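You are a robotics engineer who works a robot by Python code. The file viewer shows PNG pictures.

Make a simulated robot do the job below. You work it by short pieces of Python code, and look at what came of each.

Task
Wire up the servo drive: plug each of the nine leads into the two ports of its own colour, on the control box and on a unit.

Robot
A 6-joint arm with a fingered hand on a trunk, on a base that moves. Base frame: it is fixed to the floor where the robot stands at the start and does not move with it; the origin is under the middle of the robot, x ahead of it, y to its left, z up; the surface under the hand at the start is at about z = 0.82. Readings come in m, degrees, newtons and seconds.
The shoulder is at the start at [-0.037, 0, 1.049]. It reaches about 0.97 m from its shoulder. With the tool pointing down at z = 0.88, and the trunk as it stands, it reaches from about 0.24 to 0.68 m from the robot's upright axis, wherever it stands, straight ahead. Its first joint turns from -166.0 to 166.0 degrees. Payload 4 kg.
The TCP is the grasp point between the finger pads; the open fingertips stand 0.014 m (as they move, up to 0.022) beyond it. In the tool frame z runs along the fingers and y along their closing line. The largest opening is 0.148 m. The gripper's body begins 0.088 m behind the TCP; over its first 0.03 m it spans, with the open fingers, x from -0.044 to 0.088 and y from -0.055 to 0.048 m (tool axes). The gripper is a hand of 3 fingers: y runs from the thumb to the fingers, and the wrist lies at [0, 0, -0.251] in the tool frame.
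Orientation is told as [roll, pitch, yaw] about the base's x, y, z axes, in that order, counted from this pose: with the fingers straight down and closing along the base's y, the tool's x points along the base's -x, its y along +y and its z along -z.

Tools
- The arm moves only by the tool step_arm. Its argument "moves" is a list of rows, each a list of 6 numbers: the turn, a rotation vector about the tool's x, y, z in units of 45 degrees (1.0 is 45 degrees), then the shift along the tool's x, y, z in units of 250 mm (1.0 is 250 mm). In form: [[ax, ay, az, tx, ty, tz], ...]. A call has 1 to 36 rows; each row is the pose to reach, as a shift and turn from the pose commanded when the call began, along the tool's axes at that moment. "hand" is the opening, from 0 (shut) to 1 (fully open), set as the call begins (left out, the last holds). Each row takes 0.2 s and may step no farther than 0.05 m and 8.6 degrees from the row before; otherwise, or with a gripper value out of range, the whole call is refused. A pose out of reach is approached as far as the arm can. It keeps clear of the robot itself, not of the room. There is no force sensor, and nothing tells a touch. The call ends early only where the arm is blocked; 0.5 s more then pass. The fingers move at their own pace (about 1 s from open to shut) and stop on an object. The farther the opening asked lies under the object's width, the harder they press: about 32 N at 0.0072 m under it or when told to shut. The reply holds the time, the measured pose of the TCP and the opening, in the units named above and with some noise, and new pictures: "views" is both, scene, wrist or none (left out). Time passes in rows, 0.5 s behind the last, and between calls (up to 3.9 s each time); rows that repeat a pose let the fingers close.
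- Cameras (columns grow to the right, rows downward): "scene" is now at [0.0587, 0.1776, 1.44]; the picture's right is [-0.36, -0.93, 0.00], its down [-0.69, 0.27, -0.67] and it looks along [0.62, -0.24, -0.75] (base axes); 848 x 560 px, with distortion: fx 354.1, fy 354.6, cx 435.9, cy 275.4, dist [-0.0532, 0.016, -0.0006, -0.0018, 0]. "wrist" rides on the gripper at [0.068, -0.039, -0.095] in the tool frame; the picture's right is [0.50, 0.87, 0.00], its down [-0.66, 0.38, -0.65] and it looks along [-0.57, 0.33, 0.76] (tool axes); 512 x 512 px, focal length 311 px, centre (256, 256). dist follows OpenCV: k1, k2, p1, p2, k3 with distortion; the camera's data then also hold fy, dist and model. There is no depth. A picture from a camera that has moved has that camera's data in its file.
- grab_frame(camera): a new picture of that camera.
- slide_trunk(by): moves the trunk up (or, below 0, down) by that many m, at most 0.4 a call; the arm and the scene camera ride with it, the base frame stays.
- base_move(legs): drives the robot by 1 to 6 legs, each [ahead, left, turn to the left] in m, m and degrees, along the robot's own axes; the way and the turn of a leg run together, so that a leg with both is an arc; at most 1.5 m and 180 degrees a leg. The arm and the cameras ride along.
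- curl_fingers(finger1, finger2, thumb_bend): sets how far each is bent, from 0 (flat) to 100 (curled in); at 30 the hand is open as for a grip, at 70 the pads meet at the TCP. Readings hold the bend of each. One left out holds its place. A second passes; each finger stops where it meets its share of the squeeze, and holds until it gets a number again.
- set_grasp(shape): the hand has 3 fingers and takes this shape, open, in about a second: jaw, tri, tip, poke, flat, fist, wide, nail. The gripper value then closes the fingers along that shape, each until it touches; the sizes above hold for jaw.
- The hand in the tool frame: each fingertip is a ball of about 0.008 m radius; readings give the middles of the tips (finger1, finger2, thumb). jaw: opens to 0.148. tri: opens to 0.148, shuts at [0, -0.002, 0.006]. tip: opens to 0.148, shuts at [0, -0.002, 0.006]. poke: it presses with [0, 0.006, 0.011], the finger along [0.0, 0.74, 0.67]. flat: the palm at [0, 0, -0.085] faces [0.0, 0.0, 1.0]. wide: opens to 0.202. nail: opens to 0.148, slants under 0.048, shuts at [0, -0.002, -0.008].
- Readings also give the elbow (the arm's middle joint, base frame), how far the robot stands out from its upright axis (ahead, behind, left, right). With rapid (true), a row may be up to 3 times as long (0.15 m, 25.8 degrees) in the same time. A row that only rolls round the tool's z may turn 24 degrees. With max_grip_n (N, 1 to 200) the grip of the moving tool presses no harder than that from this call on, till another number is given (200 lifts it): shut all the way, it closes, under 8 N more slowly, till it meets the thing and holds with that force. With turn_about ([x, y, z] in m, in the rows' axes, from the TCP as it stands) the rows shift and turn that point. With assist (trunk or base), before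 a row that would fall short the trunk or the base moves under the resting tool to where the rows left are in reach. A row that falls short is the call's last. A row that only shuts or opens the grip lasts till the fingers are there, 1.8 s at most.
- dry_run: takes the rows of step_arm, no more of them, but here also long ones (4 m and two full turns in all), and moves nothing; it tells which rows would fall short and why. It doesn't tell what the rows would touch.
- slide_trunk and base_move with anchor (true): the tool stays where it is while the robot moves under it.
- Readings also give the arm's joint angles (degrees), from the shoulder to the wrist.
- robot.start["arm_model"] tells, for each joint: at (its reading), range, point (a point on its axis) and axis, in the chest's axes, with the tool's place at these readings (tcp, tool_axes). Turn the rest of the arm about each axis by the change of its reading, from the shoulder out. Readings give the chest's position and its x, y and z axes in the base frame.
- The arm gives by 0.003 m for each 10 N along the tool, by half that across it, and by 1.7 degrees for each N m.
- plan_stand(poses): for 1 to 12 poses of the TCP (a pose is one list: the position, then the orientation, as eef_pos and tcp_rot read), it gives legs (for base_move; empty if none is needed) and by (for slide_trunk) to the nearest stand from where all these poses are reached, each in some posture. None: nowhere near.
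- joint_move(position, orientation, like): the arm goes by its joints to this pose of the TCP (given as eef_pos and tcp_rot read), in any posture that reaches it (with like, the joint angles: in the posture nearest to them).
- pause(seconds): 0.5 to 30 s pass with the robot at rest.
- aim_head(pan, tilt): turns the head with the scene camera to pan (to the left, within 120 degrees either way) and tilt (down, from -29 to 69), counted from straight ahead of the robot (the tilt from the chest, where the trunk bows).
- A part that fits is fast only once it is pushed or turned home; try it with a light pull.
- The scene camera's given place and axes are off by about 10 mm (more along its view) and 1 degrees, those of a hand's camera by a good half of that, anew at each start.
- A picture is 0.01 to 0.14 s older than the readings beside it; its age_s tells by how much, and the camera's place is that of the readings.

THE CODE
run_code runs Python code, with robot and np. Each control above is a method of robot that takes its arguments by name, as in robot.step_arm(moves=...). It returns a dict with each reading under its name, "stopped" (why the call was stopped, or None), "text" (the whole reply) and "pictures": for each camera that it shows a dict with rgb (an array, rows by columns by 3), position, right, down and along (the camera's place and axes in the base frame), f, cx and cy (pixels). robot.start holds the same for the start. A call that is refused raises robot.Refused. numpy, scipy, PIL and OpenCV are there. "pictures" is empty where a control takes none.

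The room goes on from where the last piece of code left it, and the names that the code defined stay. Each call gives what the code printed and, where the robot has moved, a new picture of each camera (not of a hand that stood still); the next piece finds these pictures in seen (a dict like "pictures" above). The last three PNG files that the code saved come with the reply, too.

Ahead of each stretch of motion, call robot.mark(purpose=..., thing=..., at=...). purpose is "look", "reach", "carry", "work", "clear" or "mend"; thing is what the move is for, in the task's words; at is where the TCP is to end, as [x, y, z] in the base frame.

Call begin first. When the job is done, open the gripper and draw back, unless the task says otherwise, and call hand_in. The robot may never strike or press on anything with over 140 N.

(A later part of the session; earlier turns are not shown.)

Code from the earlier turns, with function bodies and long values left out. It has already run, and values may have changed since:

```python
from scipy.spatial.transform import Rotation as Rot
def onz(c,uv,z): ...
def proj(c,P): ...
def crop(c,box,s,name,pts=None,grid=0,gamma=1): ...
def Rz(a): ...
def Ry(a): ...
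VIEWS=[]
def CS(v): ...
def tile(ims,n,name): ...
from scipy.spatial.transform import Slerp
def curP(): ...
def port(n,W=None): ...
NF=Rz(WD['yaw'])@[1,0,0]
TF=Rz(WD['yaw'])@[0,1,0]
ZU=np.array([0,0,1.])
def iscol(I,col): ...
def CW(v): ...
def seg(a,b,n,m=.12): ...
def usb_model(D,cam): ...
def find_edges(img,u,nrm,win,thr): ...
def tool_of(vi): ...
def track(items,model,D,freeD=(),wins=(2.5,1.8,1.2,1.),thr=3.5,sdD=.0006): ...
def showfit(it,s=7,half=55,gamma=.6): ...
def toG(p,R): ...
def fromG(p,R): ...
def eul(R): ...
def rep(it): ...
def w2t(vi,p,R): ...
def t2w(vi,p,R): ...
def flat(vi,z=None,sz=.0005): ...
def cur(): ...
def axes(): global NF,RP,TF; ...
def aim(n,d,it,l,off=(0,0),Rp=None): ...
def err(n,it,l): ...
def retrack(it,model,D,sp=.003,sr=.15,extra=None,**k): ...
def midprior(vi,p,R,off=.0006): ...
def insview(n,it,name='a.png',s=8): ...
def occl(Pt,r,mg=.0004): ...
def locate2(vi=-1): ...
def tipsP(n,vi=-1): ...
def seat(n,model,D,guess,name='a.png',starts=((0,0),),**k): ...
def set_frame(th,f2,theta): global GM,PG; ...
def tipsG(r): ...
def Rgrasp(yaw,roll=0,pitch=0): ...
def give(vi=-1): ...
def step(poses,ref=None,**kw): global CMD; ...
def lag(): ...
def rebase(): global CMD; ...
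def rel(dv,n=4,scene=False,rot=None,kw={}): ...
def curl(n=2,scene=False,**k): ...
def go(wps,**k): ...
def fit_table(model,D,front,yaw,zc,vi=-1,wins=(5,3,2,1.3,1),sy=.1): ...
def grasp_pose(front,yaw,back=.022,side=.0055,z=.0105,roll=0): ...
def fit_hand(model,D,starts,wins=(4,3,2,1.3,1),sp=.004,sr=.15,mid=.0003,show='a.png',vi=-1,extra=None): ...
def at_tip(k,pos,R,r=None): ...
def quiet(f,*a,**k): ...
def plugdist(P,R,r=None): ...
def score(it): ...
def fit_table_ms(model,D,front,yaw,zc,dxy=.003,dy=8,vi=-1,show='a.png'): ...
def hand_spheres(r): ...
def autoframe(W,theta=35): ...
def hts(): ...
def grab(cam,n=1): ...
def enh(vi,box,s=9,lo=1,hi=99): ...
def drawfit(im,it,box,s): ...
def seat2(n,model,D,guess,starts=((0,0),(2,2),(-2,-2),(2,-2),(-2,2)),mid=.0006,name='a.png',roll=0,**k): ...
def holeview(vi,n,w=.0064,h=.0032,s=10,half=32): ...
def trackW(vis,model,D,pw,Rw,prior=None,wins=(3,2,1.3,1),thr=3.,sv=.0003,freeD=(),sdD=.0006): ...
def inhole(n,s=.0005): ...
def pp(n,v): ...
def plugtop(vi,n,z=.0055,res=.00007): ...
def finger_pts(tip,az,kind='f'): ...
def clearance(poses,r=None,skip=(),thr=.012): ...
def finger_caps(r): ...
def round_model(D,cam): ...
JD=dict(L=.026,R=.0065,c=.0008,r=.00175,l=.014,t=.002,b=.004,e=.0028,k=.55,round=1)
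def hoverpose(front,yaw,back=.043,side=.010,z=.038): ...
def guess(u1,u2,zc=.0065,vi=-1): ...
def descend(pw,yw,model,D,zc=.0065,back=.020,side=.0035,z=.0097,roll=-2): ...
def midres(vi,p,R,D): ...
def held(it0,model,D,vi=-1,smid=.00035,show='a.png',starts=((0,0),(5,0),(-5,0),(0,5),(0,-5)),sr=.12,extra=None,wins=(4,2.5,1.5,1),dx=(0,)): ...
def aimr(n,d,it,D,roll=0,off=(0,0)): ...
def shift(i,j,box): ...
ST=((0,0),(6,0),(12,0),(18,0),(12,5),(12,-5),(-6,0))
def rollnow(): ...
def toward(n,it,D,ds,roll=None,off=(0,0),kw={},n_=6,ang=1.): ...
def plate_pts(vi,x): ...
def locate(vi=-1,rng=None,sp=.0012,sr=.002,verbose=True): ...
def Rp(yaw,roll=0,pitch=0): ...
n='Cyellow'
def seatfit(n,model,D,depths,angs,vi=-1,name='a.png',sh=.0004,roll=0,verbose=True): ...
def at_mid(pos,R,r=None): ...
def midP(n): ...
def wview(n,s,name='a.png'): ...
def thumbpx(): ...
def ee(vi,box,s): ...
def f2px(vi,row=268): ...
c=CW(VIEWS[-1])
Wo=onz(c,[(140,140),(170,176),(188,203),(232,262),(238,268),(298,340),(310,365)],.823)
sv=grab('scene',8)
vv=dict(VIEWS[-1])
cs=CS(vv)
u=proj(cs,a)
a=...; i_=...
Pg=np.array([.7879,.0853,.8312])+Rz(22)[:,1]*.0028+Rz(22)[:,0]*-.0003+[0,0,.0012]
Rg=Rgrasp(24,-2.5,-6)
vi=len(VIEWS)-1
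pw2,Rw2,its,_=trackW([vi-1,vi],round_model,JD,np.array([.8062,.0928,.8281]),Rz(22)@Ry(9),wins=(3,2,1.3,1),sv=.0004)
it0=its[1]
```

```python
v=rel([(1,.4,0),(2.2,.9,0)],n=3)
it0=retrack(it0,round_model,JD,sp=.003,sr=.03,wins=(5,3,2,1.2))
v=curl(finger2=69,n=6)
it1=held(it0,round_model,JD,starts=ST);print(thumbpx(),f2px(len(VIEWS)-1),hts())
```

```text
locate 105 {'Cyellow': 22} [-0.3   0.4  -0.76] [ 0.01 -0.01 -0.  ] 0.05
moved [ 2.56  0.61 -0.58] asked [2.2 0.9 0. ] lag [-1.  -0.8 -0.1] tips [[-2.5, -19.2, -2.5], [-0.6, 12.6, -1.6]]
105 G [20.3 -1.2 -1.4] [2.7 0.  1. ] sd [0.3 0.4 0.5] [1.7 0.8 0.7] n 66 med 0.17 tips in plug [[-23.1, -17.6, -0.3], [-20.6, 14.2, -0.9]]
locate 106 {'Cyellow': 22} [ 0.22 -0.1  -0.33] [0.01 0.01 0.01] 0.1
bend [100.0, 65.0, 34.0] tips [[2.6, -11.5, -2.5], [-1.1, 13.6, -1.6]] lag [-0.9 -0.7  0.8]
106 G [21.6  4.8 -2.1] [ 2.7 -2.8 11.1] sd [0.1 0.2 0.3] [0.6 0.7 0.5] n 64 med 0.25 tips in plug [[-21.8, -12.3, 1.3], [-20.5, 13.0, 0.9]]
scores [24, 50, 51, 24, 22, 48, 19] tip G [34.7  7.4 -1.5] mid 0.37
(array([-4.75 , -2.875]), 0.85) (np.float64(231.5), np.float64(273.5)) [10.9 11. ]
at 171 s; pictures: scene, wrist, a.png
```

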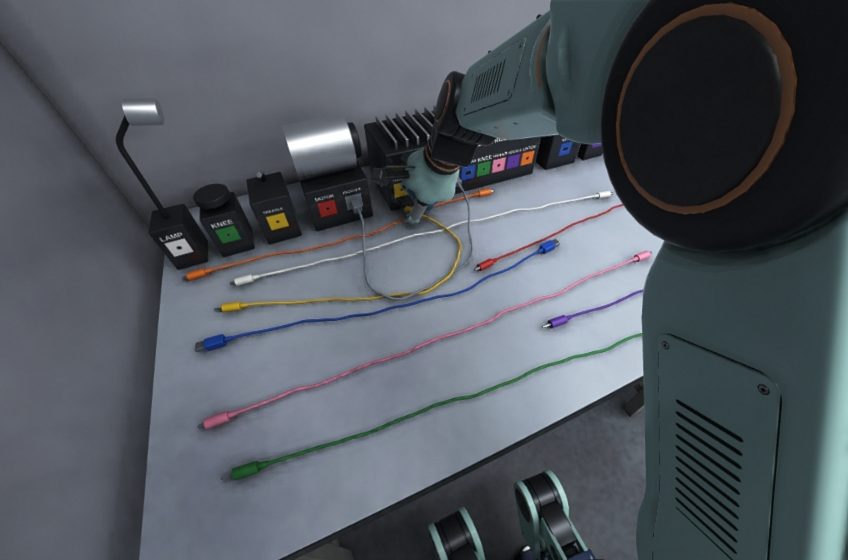

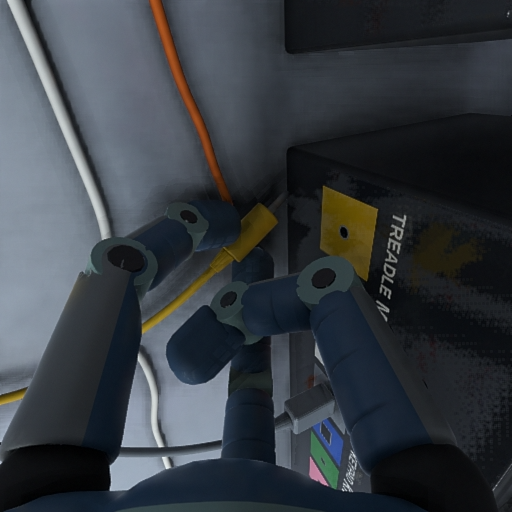

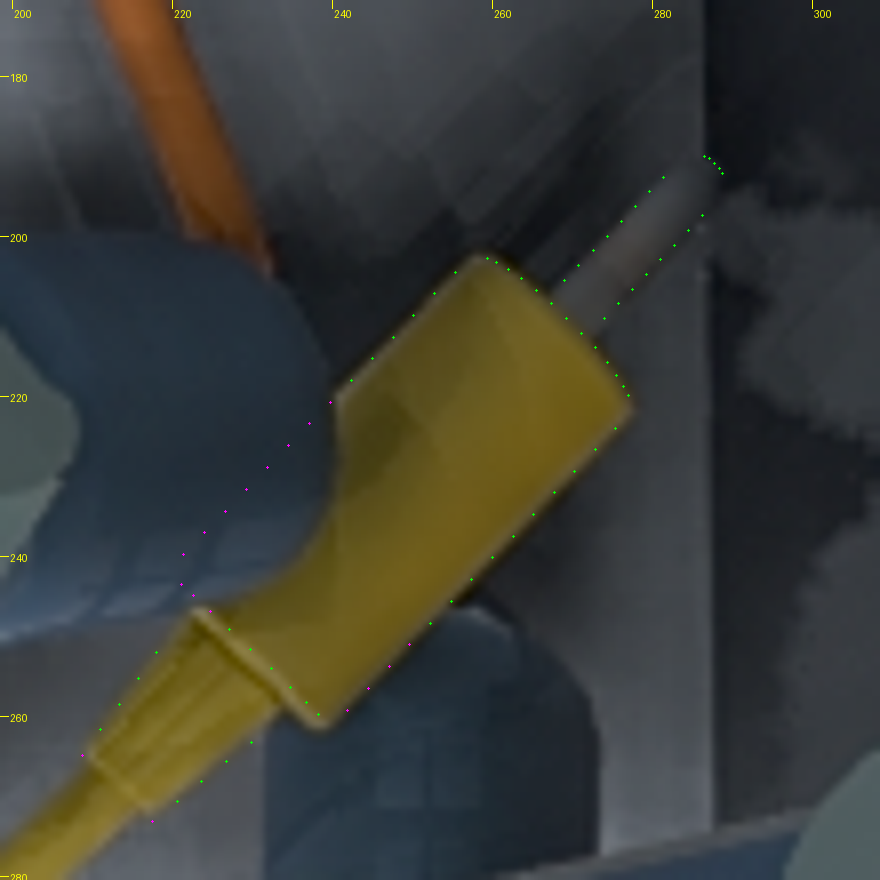

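```python
robot.mark(purpose='carry',thing='yellow lead, plug for the control box',at=[float(x) for x in pp(n,(-42,0,0))])
Pt,Rt=aimr(n,.008,it1,JD,roll=-2);P,R=curP()
v=go([(P+[-.004,-.001,.008],R),(Pt-NF*.003-ZU*.012-TF*.004,Slerp([0,1],Rot.from_matrix([R,Rt]))(.7).as_matrix()),(Pt,Rt)],vmax=.016,scene=False,usecmd=False,n=6,kw=dict(max_grip_n=200))
it2=held(it1,round_model,JD,show=None);err(n,it2,JD['l']);print(thumbpx(),f2px(len(VIEWS)-1));wview(n,it2)
```

```text
clearance mm: {'table': (6.1, 'f', 0)}
8 rows; q min [ -6.   8.  92. -18.  29.   9.] max [ 4. 14. 98. 23. 37. 80.] end [ -6.   8.  97. -18.  31.  80.] err 0.0
locate 107 {'Cyellow': 32, 'Cred': 30, 'Ugrey': 9} [-0.7   0.73 -0.01] [ 0.04  0.03 -0.03] 0.06
miss mm [ 2.   0.4 -2.5] deg [ 0.  -0.2  0.1] lag [ 1.2 -0.2 -1.7] tips [[1.6, -10.7, -3.3], [-0.8, 14.1, -1.8]]
107 G [20.9  4.  -4. ] [ 2.9 -0.9  7.2] sd [0.1 0.3 0.4] [0.6 0.6 0.4] n 61 med 0.17 tips in plug [[-21.0, -12.1, 1.7], [-20.2, 12.8, 1.9]]
scores [50, 23, 50, 23, 43] tip G [34.2  5.7 -3.8] mid 0.36
tip vs Cyellow (in, left, up) mm [-6.95 -1.17 -4.61] angles [ 1.1  1.6 -3.9]
(array([-6.375, -3.5  ]), 0.92) (np.float64(226.5), np.float64(269.5))
at 173 s; pictures: scene, wrist, a.png
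```

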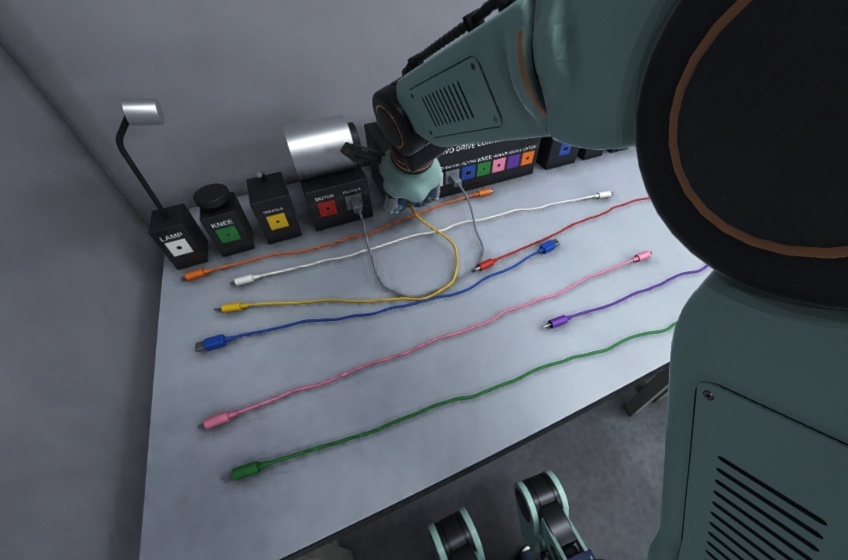

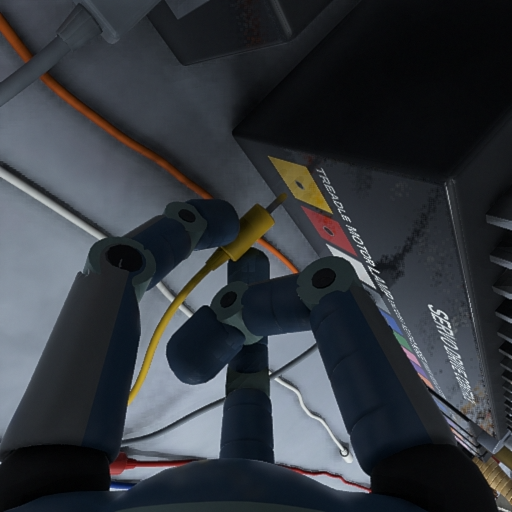

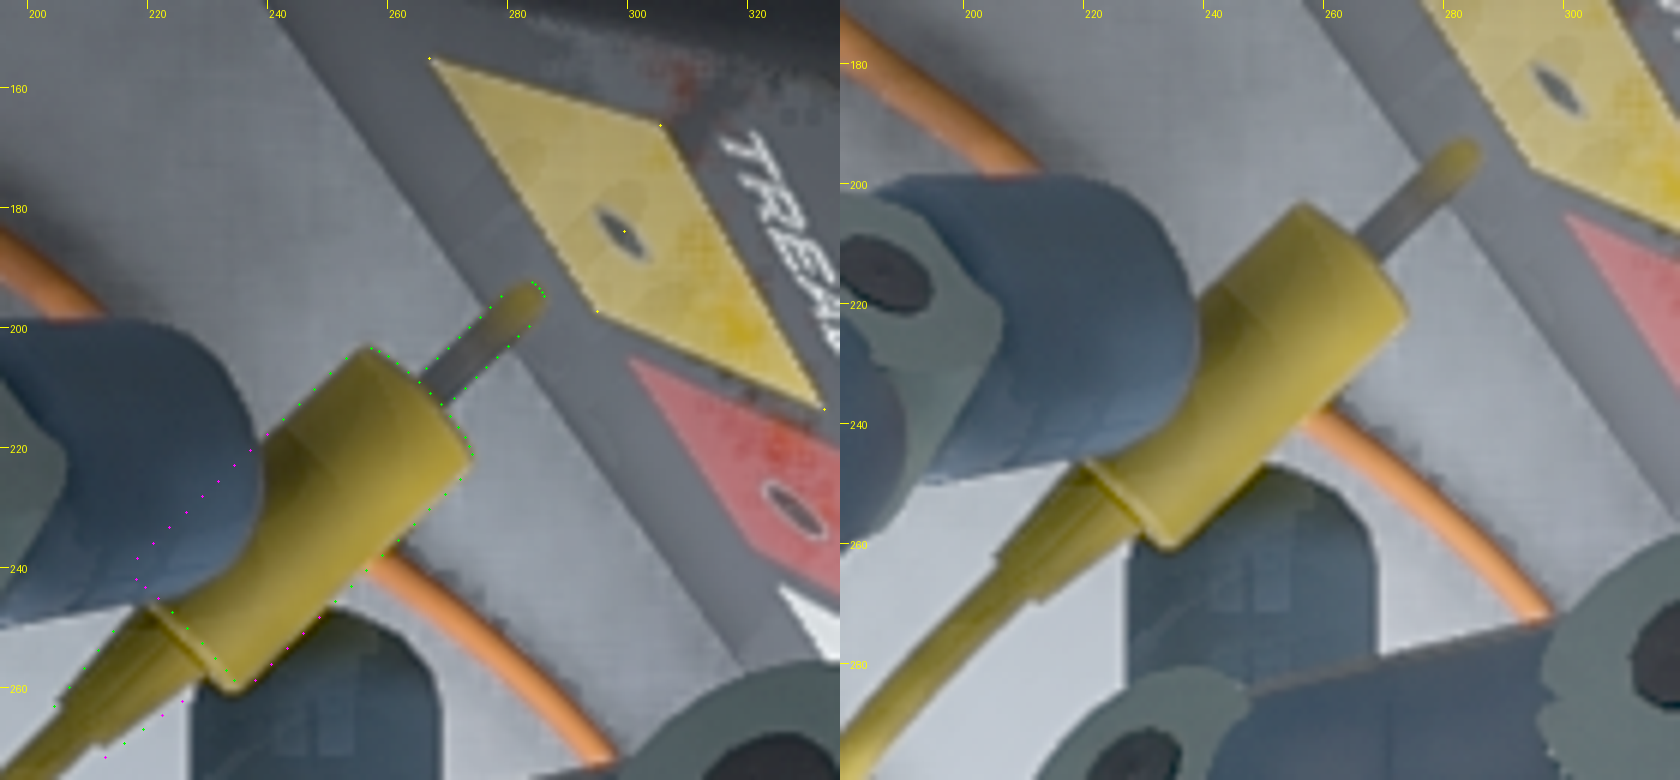

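```python
robot.mark(purpose='work',thing='yellow lead into the control box',at=[float(x) for x in pp(n,(-22,0,0))])
v=toward(n,it2,JD,[4,1.8])
it3=held(it2,round_model,JD,show=None);err(n,it3,JD['l']);wview(n,it3)
P,R=curP()
for d in (8,15,19): clearance([(P+NF*d/1000,R)],thr=.03)
```

```text
locate 108 {'Cyellow': 32, 'Cred': 26, 'Ugrey': 12} [ 0.5  -0.11 -0.2 ] [ 0.03  0.04 -0.02] 0.04
miss [-0.9 -0.2  0.2] lag [ 0.3 -0.4 -1.4] tips [[1.6, -10.7, -3.3], [-0.8, 14.1, -1.8]]
108 G [21.   3.9 -4.4] [ 2.9 -2.2  7. ] sd [0.1 0.3 0.4] [0.6 0.6 0.5] n 62 med 0.22 tips in plug [[-21.0, -12.0, 2.5], [-20.3, 12.9, 2.7]]
scores [48, 43, 48, 48, 43] tip G [34.3  5.5 -3.8] mid 0.49
tip vs Cyellow (in, left, up) mm [-2.61 -0.31  0.28] angles [ 0.9 -1.4  0. ]
clearance mm: {'unit': (12.0, 'tuck', 0)}
clearance mm: {'unit': (5.0, 'tuck', 0)}
clearance mm: {'unit': (1.0, 'tuck', 0)}
at 174 s; pictures: scene, wrist, a.png
```

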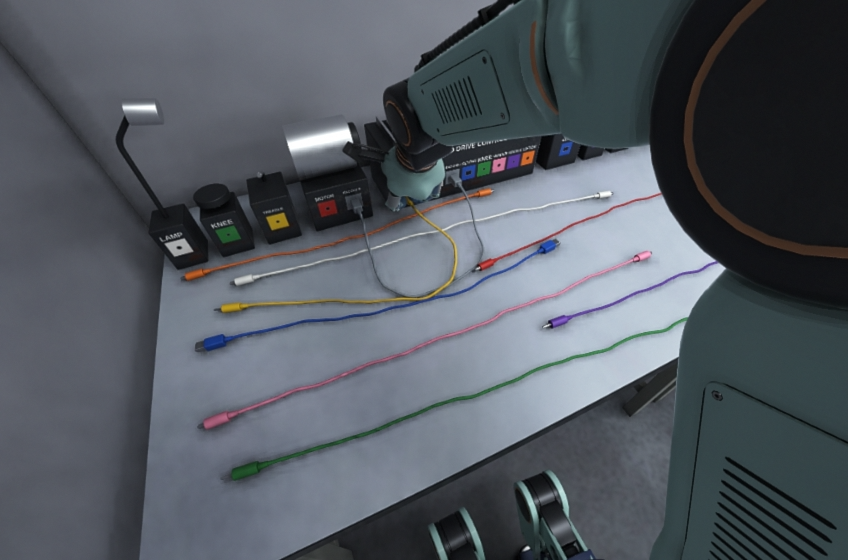

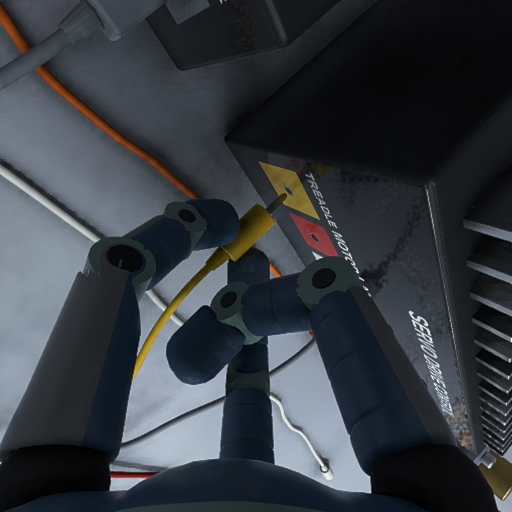

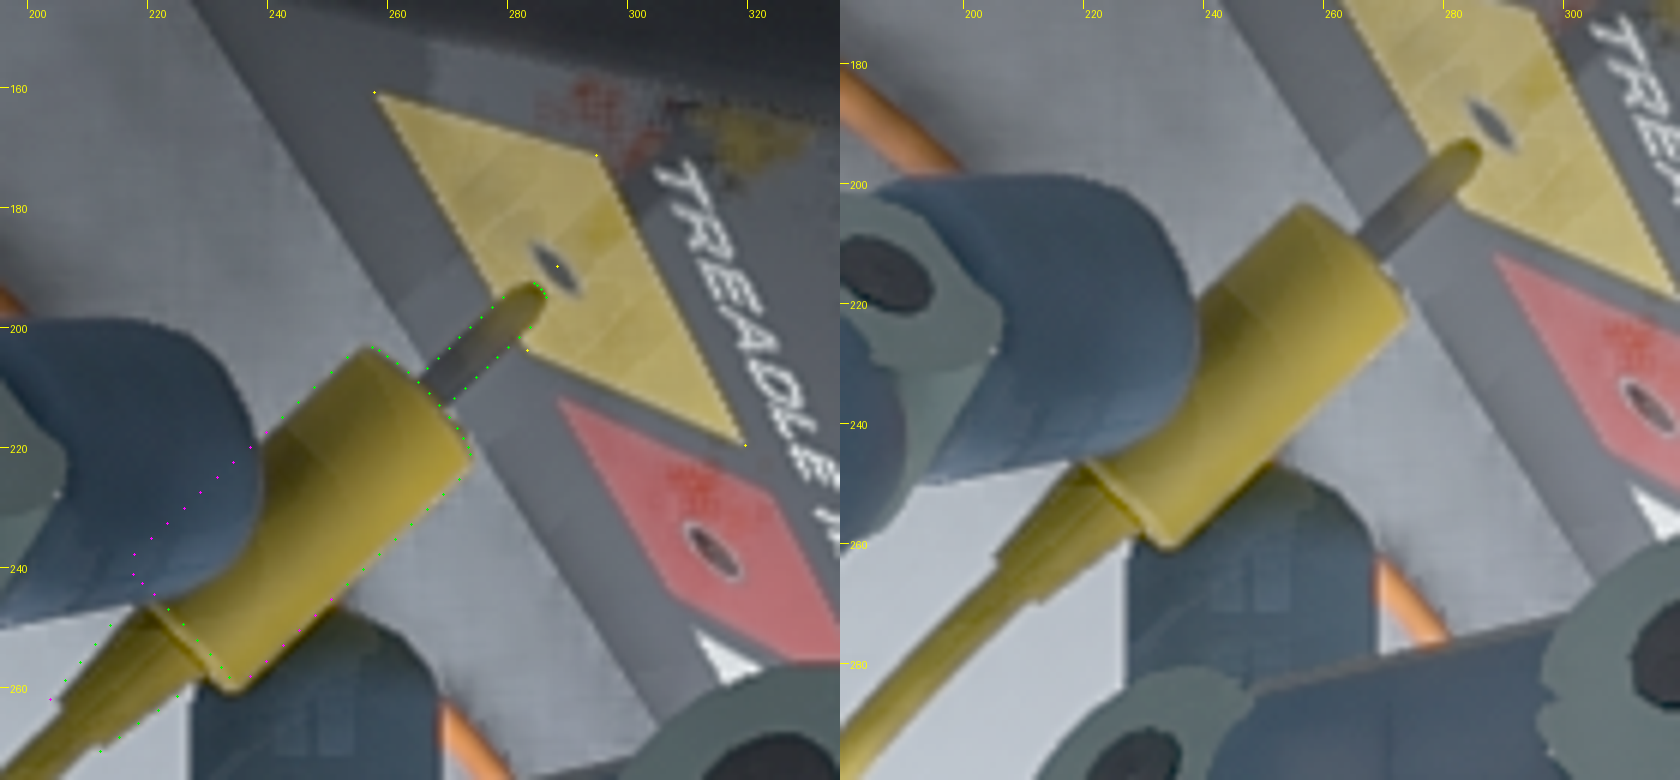

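```python
v=rel([(1.5,.2,-.2),(4,.3,-.3),(7,.3,-.3),(10,0,-.1),(12.5,-.4,.1)],n=6)
s=seatfit(n,round_model,JD,[4,6,8],[(0,0),(3,-3),(-3,3),(-3,-3)],name=None);rep(s);wview(n,s);print(thumbpx(),f2px(len(VIEWS)-1));clearance([curP()],thr=.03)
```

```text
locate 109 {'Cyellow': 32, 'Cred': 20, 'Ugrey': 14} [1.33 0.35 0.81] [ 0.05  0.06 -0.  ] 0.04
moved [12.    0.08  1.83] asked [12.5 -0.4  0.1] lag [-0.2  0.1  0.4] tips [[-0.7, -9.6, -4.2], [-0.8, 14.1, -1.8]]
score 38 med 0.17 depth 5.3 ang [-0.1 -7.5  3.8] rear [-33.9  -2.3  -4.6] hole [-0.1 -0.1]
score 37 med 0.17 depth 5.3 ang [-0.2 -7.2  3.6] rear [-33.9  -2.2  -4.4] hole [-0.1 -0.1]
score 36 med 0.18 depth 5.3 ang [-0.  -7.2  3.6] rear [-33.9  -2.2  -4.4] hole [-0.  -0.1]
tips [[-27.3, -10.9, 2.7], [-24.4, 12.7, 4.2]]
109 G [17.2  3.1 -7.3] [ 1.9 -8.7 10.5] sd [0.1 0.2 0.3] [1.1 1.4 0.9] n 47 med 0.17 tips in plug [[-19.2, -9.1, 6.4], [-14.7, 14.3, 7.3]]
(array([-6.875, -3.75 ]), 0.91) (np.float64(222.5), np.float64(265.5))
clearance mm: {'unit': (7.7, 'tuck', 0)}
at 175 s; pictures: scene, wrist, a.png
```

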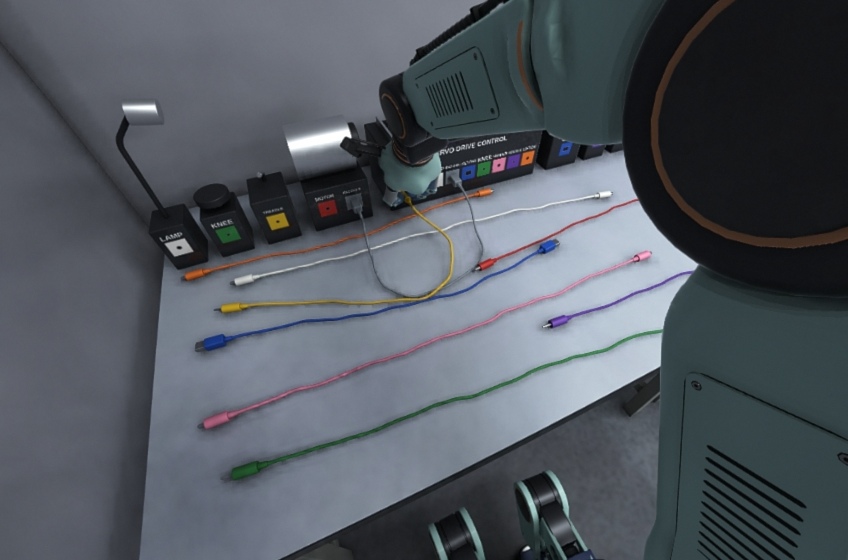

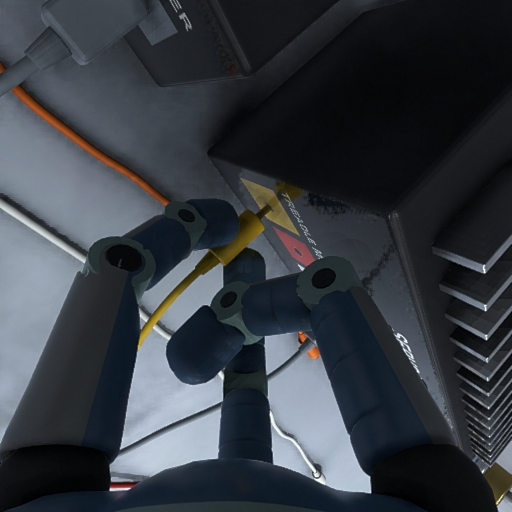

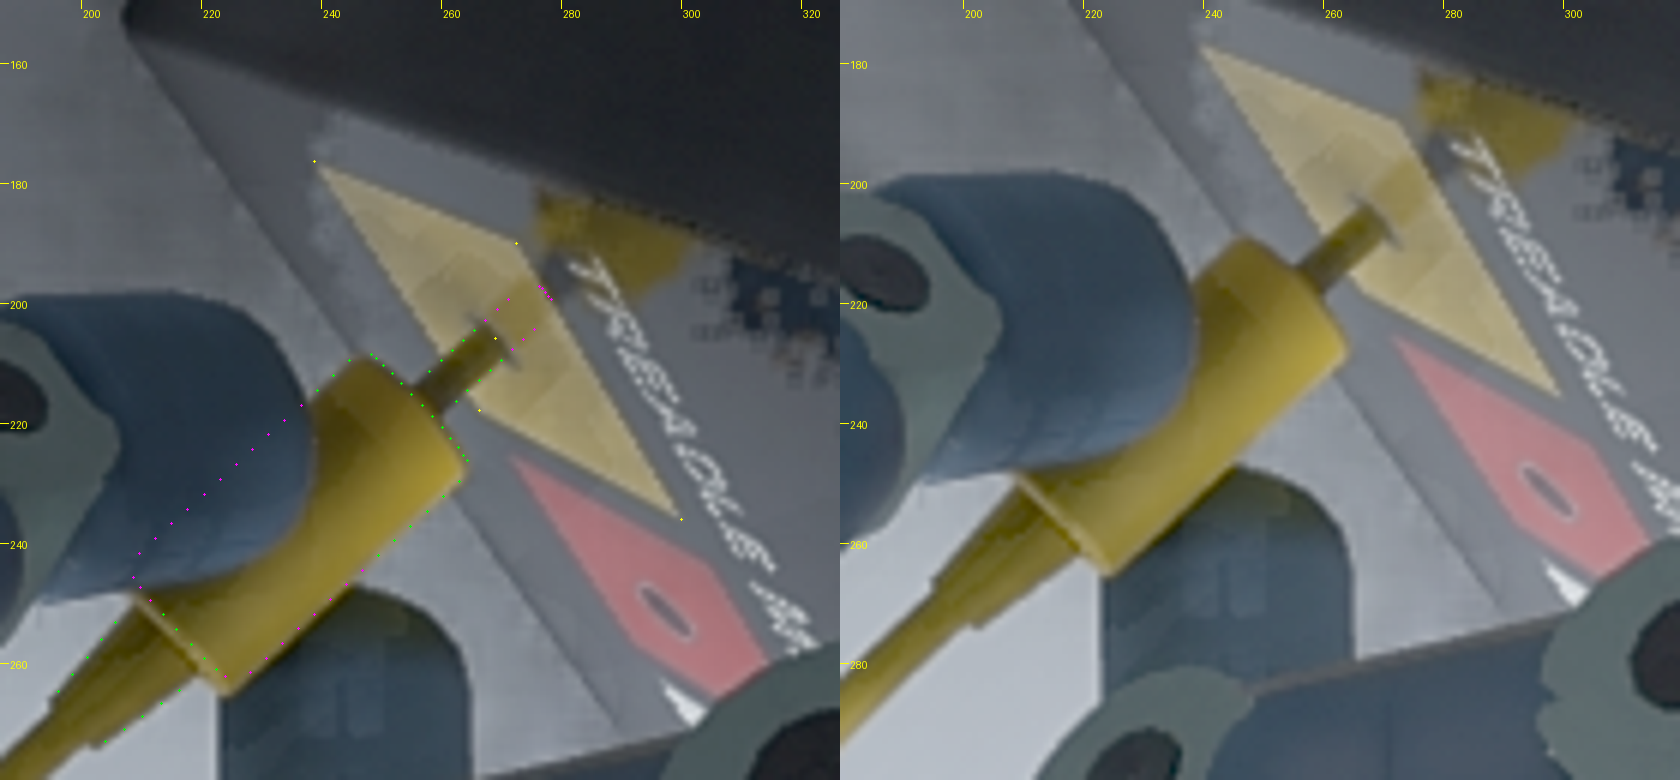

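```python
v=curl(finger2=62,n=6)
s=seatfit(n,round_model,JD,[4,5.3],[(2,-5),(5,-9),(8,-13),(12,-10),(0,-10)],name=None);wview(n,s);print(thumbpx())
```

```text
locate 110 {'Cyellow': 31, 'Cred': 21, 'Ugrey': 14} [ 2.24  0.28 -0.17] [ 0.08  0.06 -0.  ] 0.06
bend [100.0, 62.0, 34.0] tips [[-2.2, -17.7, -2.2], [-0.8, 14.1, -1.8]] lag [0.9 0.2 0.5]
score 45 med 0.19 depth 3.7 ang [ 0.1 -4.1  1.1] rear [-35.8  -0.8  -2.5] hole [-0.1  0. ]
score 45 med 0.20 depth 3.6 ang [ 0.5 -4.   1. ] rear [-35.8  -0.8  -2.5] hole [-0.1  0. ]
score 45 med 0.20 depth 3.7 ang [ 1.  -4.3  1.2] rear [-35.8  -0.9  -2.7] hole [-0.1  0. ]
tips [[-28.5, -18.6, 5.1], [-23.3, 12.8, 4.3]]
(array([-6.   , -3.375]), 0.91)
at 176 s; pictures: scene, wrist, a.png
```

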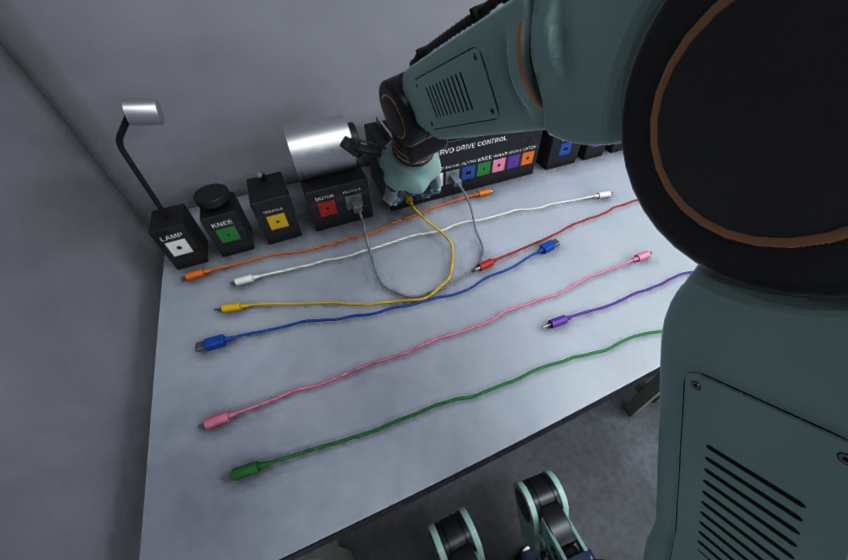

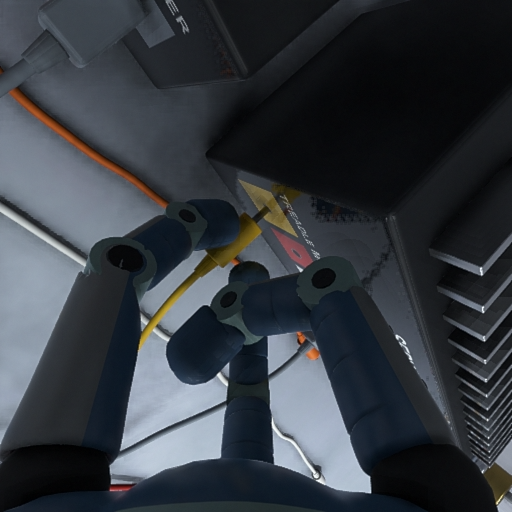

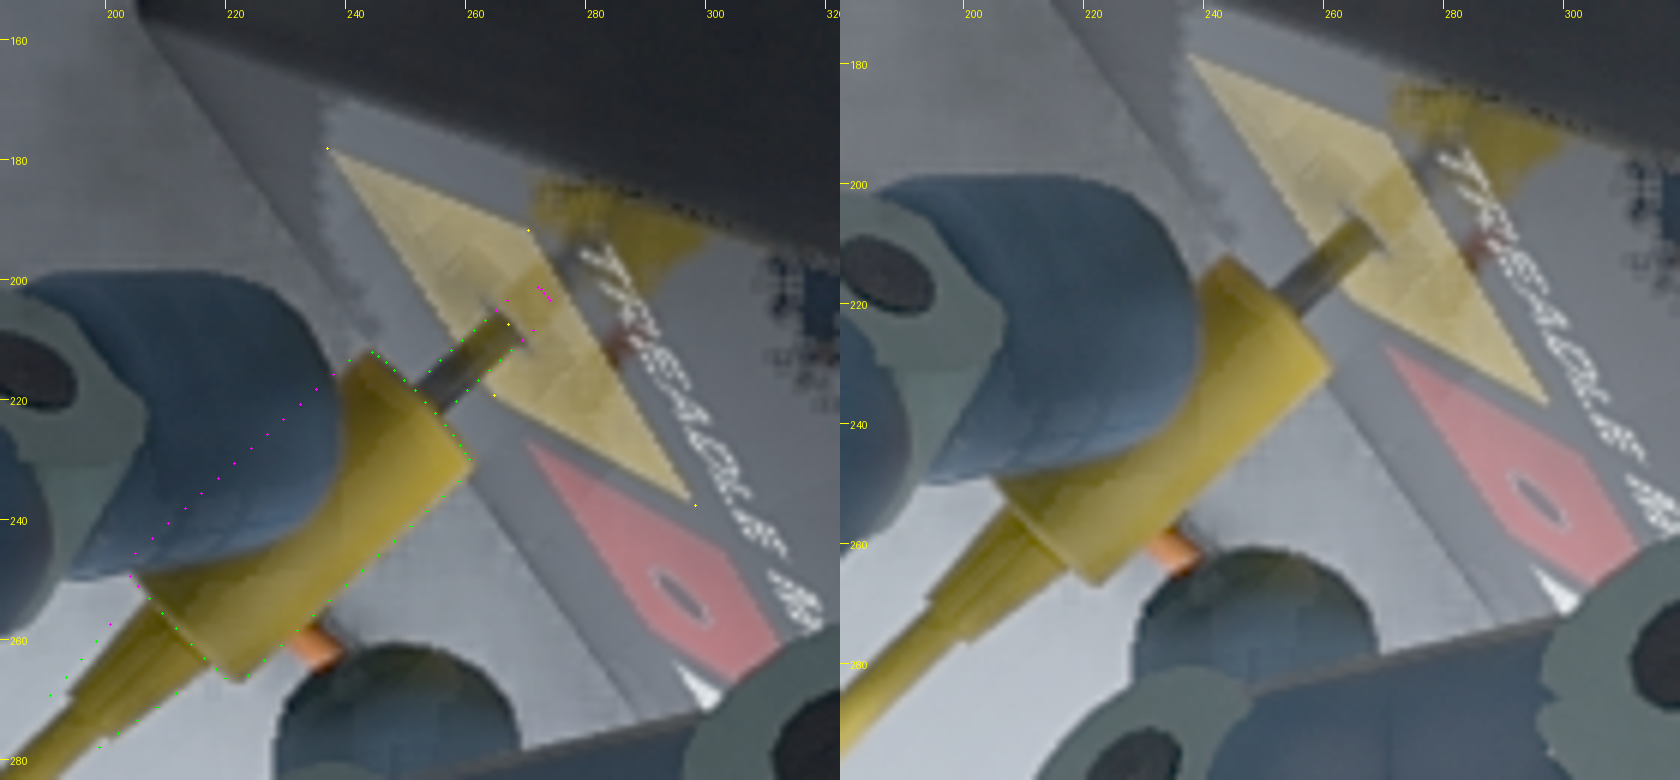

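```python
robot.mark(purpose='mend',thing='yellow lead, push on the plug from behind',at=[float(x) for x in pp(n,(-47,-5,-5))])
rebase()
v=go([at_tip(2,pp(n,(-38,13.5,1)),Rp(-5,0,0)),at_tip(2,pp(n,(-47,9,-4.5)),Rp(-3)),at_tip(2,pp(n,(-48,5,-6.5)),Rp(-2))],vmax=.012,scene=False,usecmd=False,n=6,kw=dict(max_grip_n=9))
s=seatfit(n,round_model,JD,[3,4.3],[(2,-5),(5,-9),(8,-13),(12,-10),(0,-10),(14,-15)],name=None);wview(n,s);print(thumbpx())
```

```text
clearance mm: {'unit': (9.6, 'tuck', 0)}
5 rows; q min [ -4.   6.  95. -12.  24.  51.] max [ -1.   9. 101.   3.  28.  70.] end [ -1.   6. 101.   3.  24.  51.] err 0.0
locate 111 {'Cyellow': 28, 'Cred': 32} [ 0.14 -0.49 -0.6 ] [0.01 0.02 0.02] 0.07
miss mm [ 0.3 -0.3 -0.5] deg [ 0.1  0.1 -0.1] lag [ 0.3 -0.3 -0.5] tips [[-2.2, -17.7, -2.2], [-0.8, 14.1, -1.8]]
score 53 med 0.18 depth 4.8 ang [ -1.3 -13.1  10.3] rear [-33.2  -6.2  -7.7] hole [-0.2  0.1]
score 53 med 0.19 depth 4.8 ang [  0.3 -13.5  10.5] rear [-33.1  -6.3  -7.9] hole [-0.2  0.1]
score 53 med 0.20 depth 4.8 ang [ -1.4 -13.4  10.4] rear [-33.1  -6.3  -7.9] hole [-0.2  0.1]
tips [[-50.3, -27.0, -7.5], [-47.7, 4.7, -7.0]]
(array([-6.25 , -3.625]), 0.92)
at 177 s; pictures: scene, wrist, a.png
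```

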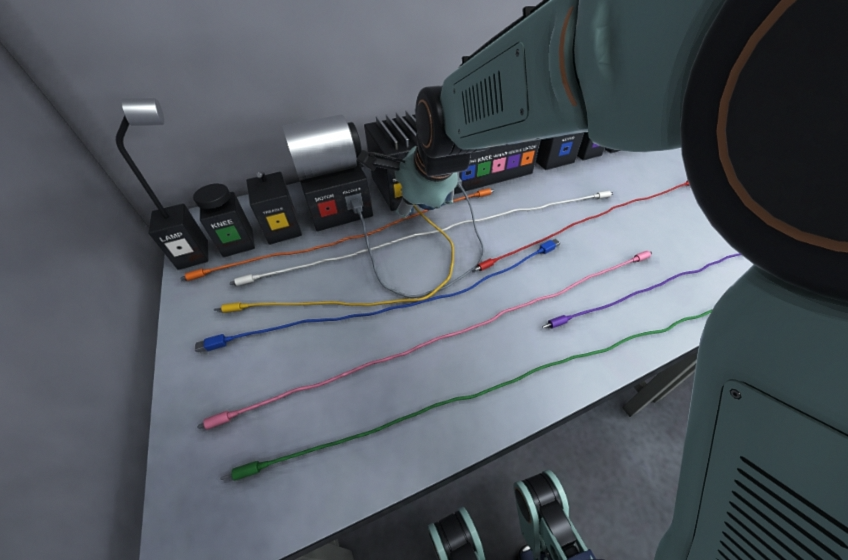

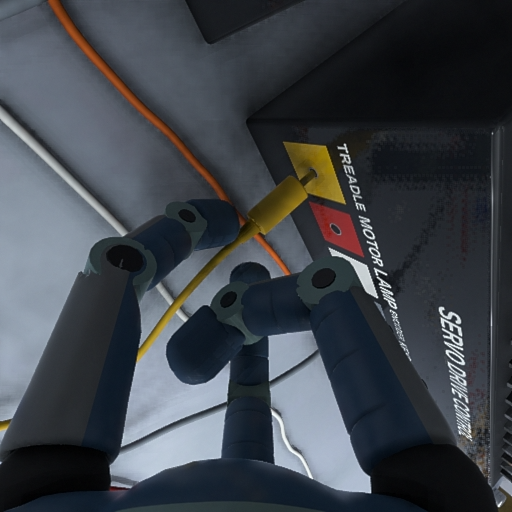

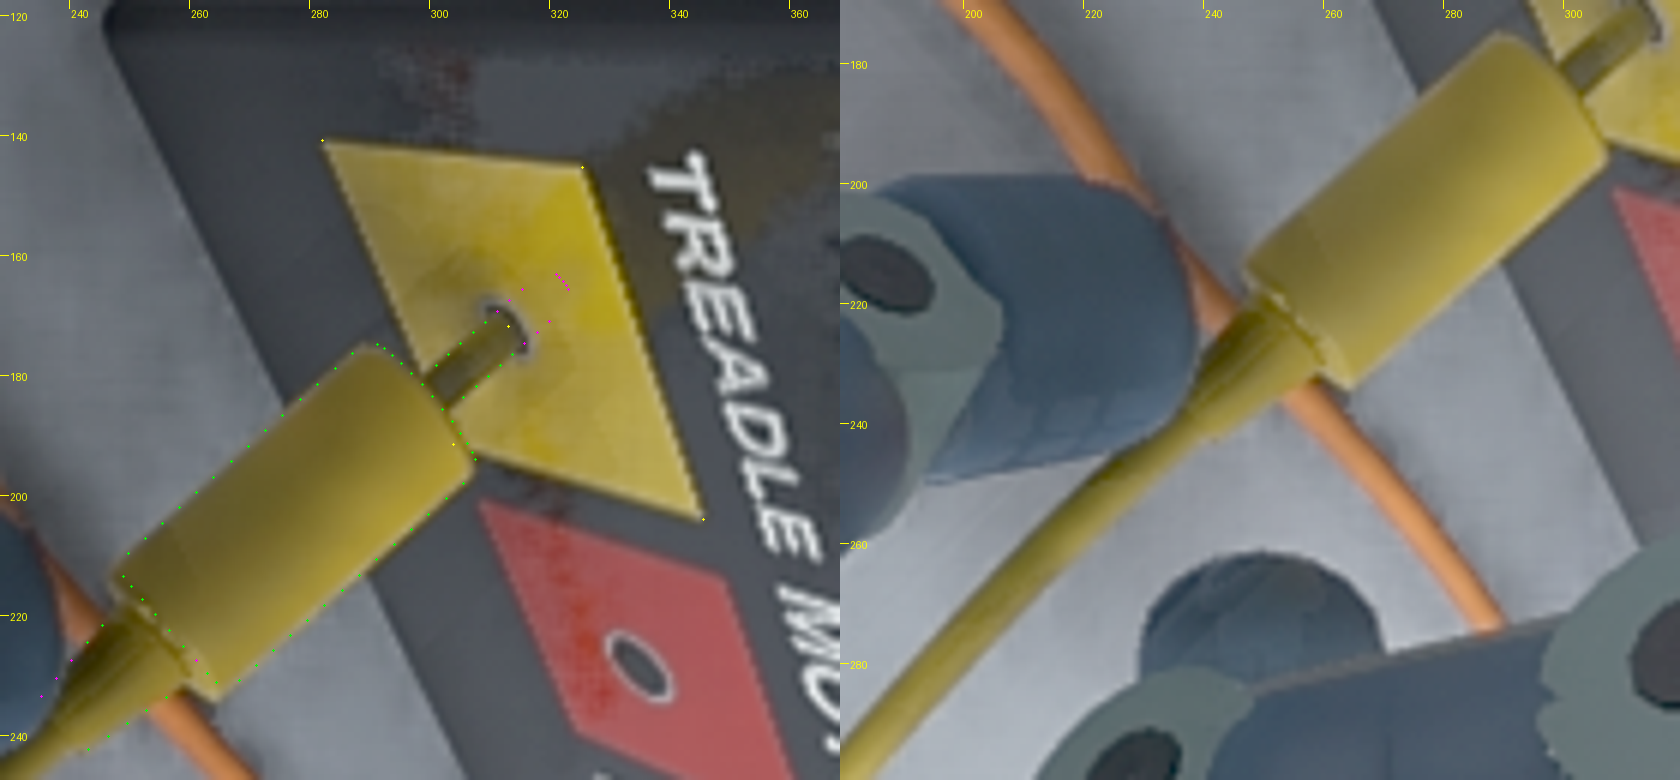

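```python
v=curl(finger2=70.7,n=6)
s=seatfit(n,round_model,JD,[3,4.3],[(2,-5),(5,-9),(8,-13),(12,-10),(0,-10),(14,-15)],name=None);wview(n,s);print(thumbpx())
```

```text
locate 112 {'Cyellow': 28, 'Cred': 32} [ 0.23 -0.51 -0.6 ] [0.01 0.02 0.02] 0.07
bend [100.0, 66.0, 34.0] tips [[1.2, -9.6, -1.6], [-0.8, 14.1, -1.8]] lag [ 0.3 -0.3 -0.6]
score 54 med 0.14 depth 4.7 ang [ -1.3 -13.   10.3] rear [-33.3  -6.2  -7.6] hole [-0.1  0.2]
score 54 med 0.16 depth 4.7 ang [ -1.  -12.9  10.3] rear [-33.3  -6.2  -7.6] hole [-0.1  0.2]
score 54 med 0.17 depth 4.7 ang [ -1.3 -12.8  10.2] rear [-33.4  -6.1  -7.5] hole [-0.1  0.2]
tips [[-46.6, -19.1, -6.9], [-47.6, 4.7, -7.1]]
(array([-6.125, -3.5  ]), 0.92)
at 178 s; pictures: scene, wrist, a.png
```

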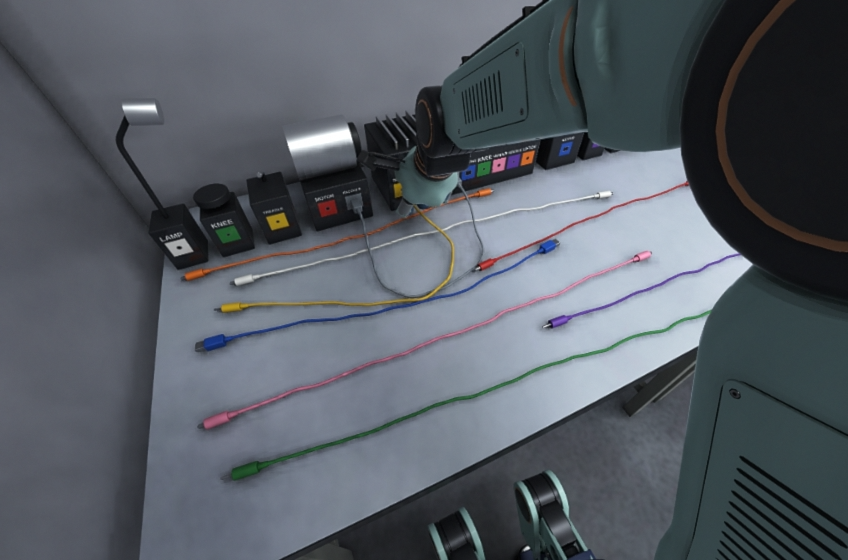

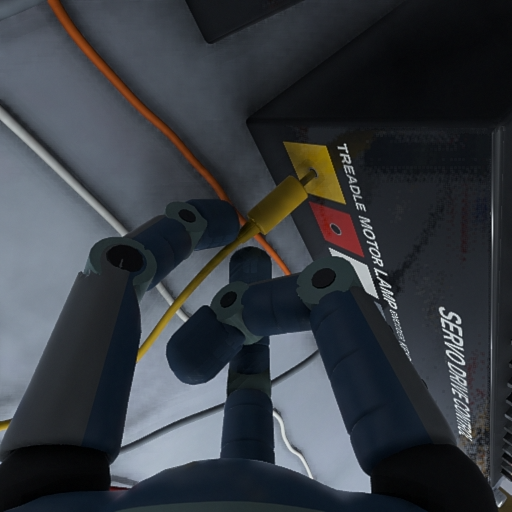

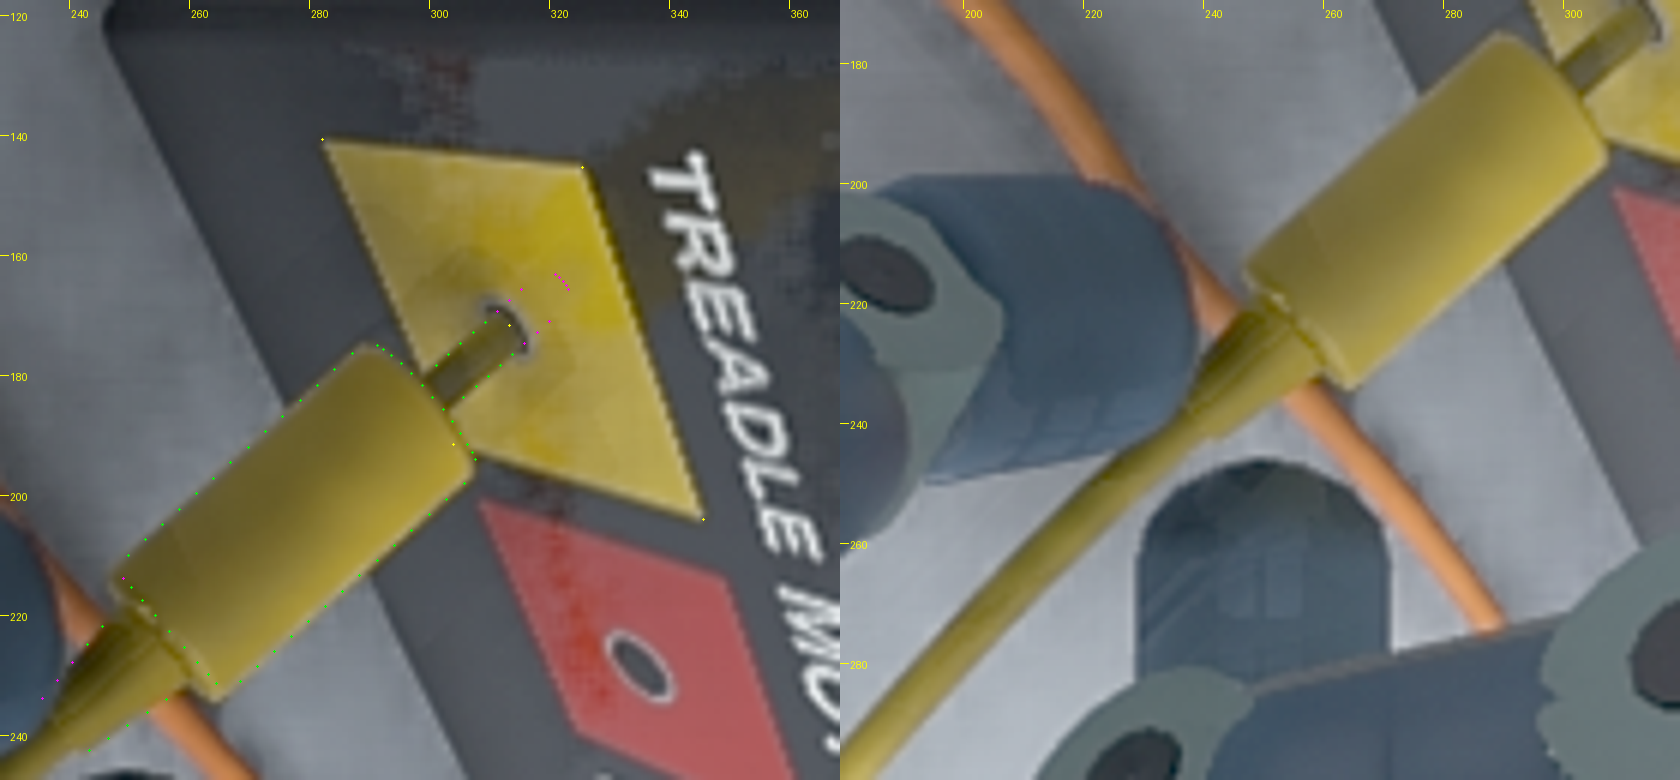

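```python
v=curl(finger2=70.7,n=6)
s=seatfit(n,round_model,JD,[3,4.3],[(2,-5),(5,-9),(8,-13),(12,-10),(0,-10),(14,-15)],name=None);wview(n,s);print(thumbpx())
```

```text
locate 113 {'Cyellow': 28, 'Cred': 33} [ 0.22 -0.45 -0.6 ] [0.02 0.02 0.02] 0.08
bend [100.0, 69.0, 34.0] tips [[1.2, -5.0, 0.8], [-0.8, 14.1, -1.8]] lag [ 0.3 -0.4 -0.6]
score 50 med 0.21 depth 4.3 ang [ -0.7 -10.9   9.1] rear [-34.1  -5.5  -6.4] hole [-0.   0.2]
score 50 med 0.21 depth 4.3 ang [ -1.  -10.7   9. ] rear [-34.1  -5.4  -6.3] hole [-0.   0.2]
score 50 med 0.21 depth 4.4 ang [  0.5 -11.1   9.2] rear [-34.   -5.5  -6.5] hole [-0.   0.2]
tips [[-46.4, -14.5, -4.6], [-47.7, 4.6, -7.1]]
(array([-6.25 , -3.625]), 0.92)
at 179 s; pictures: scene, wrist, a.png
```

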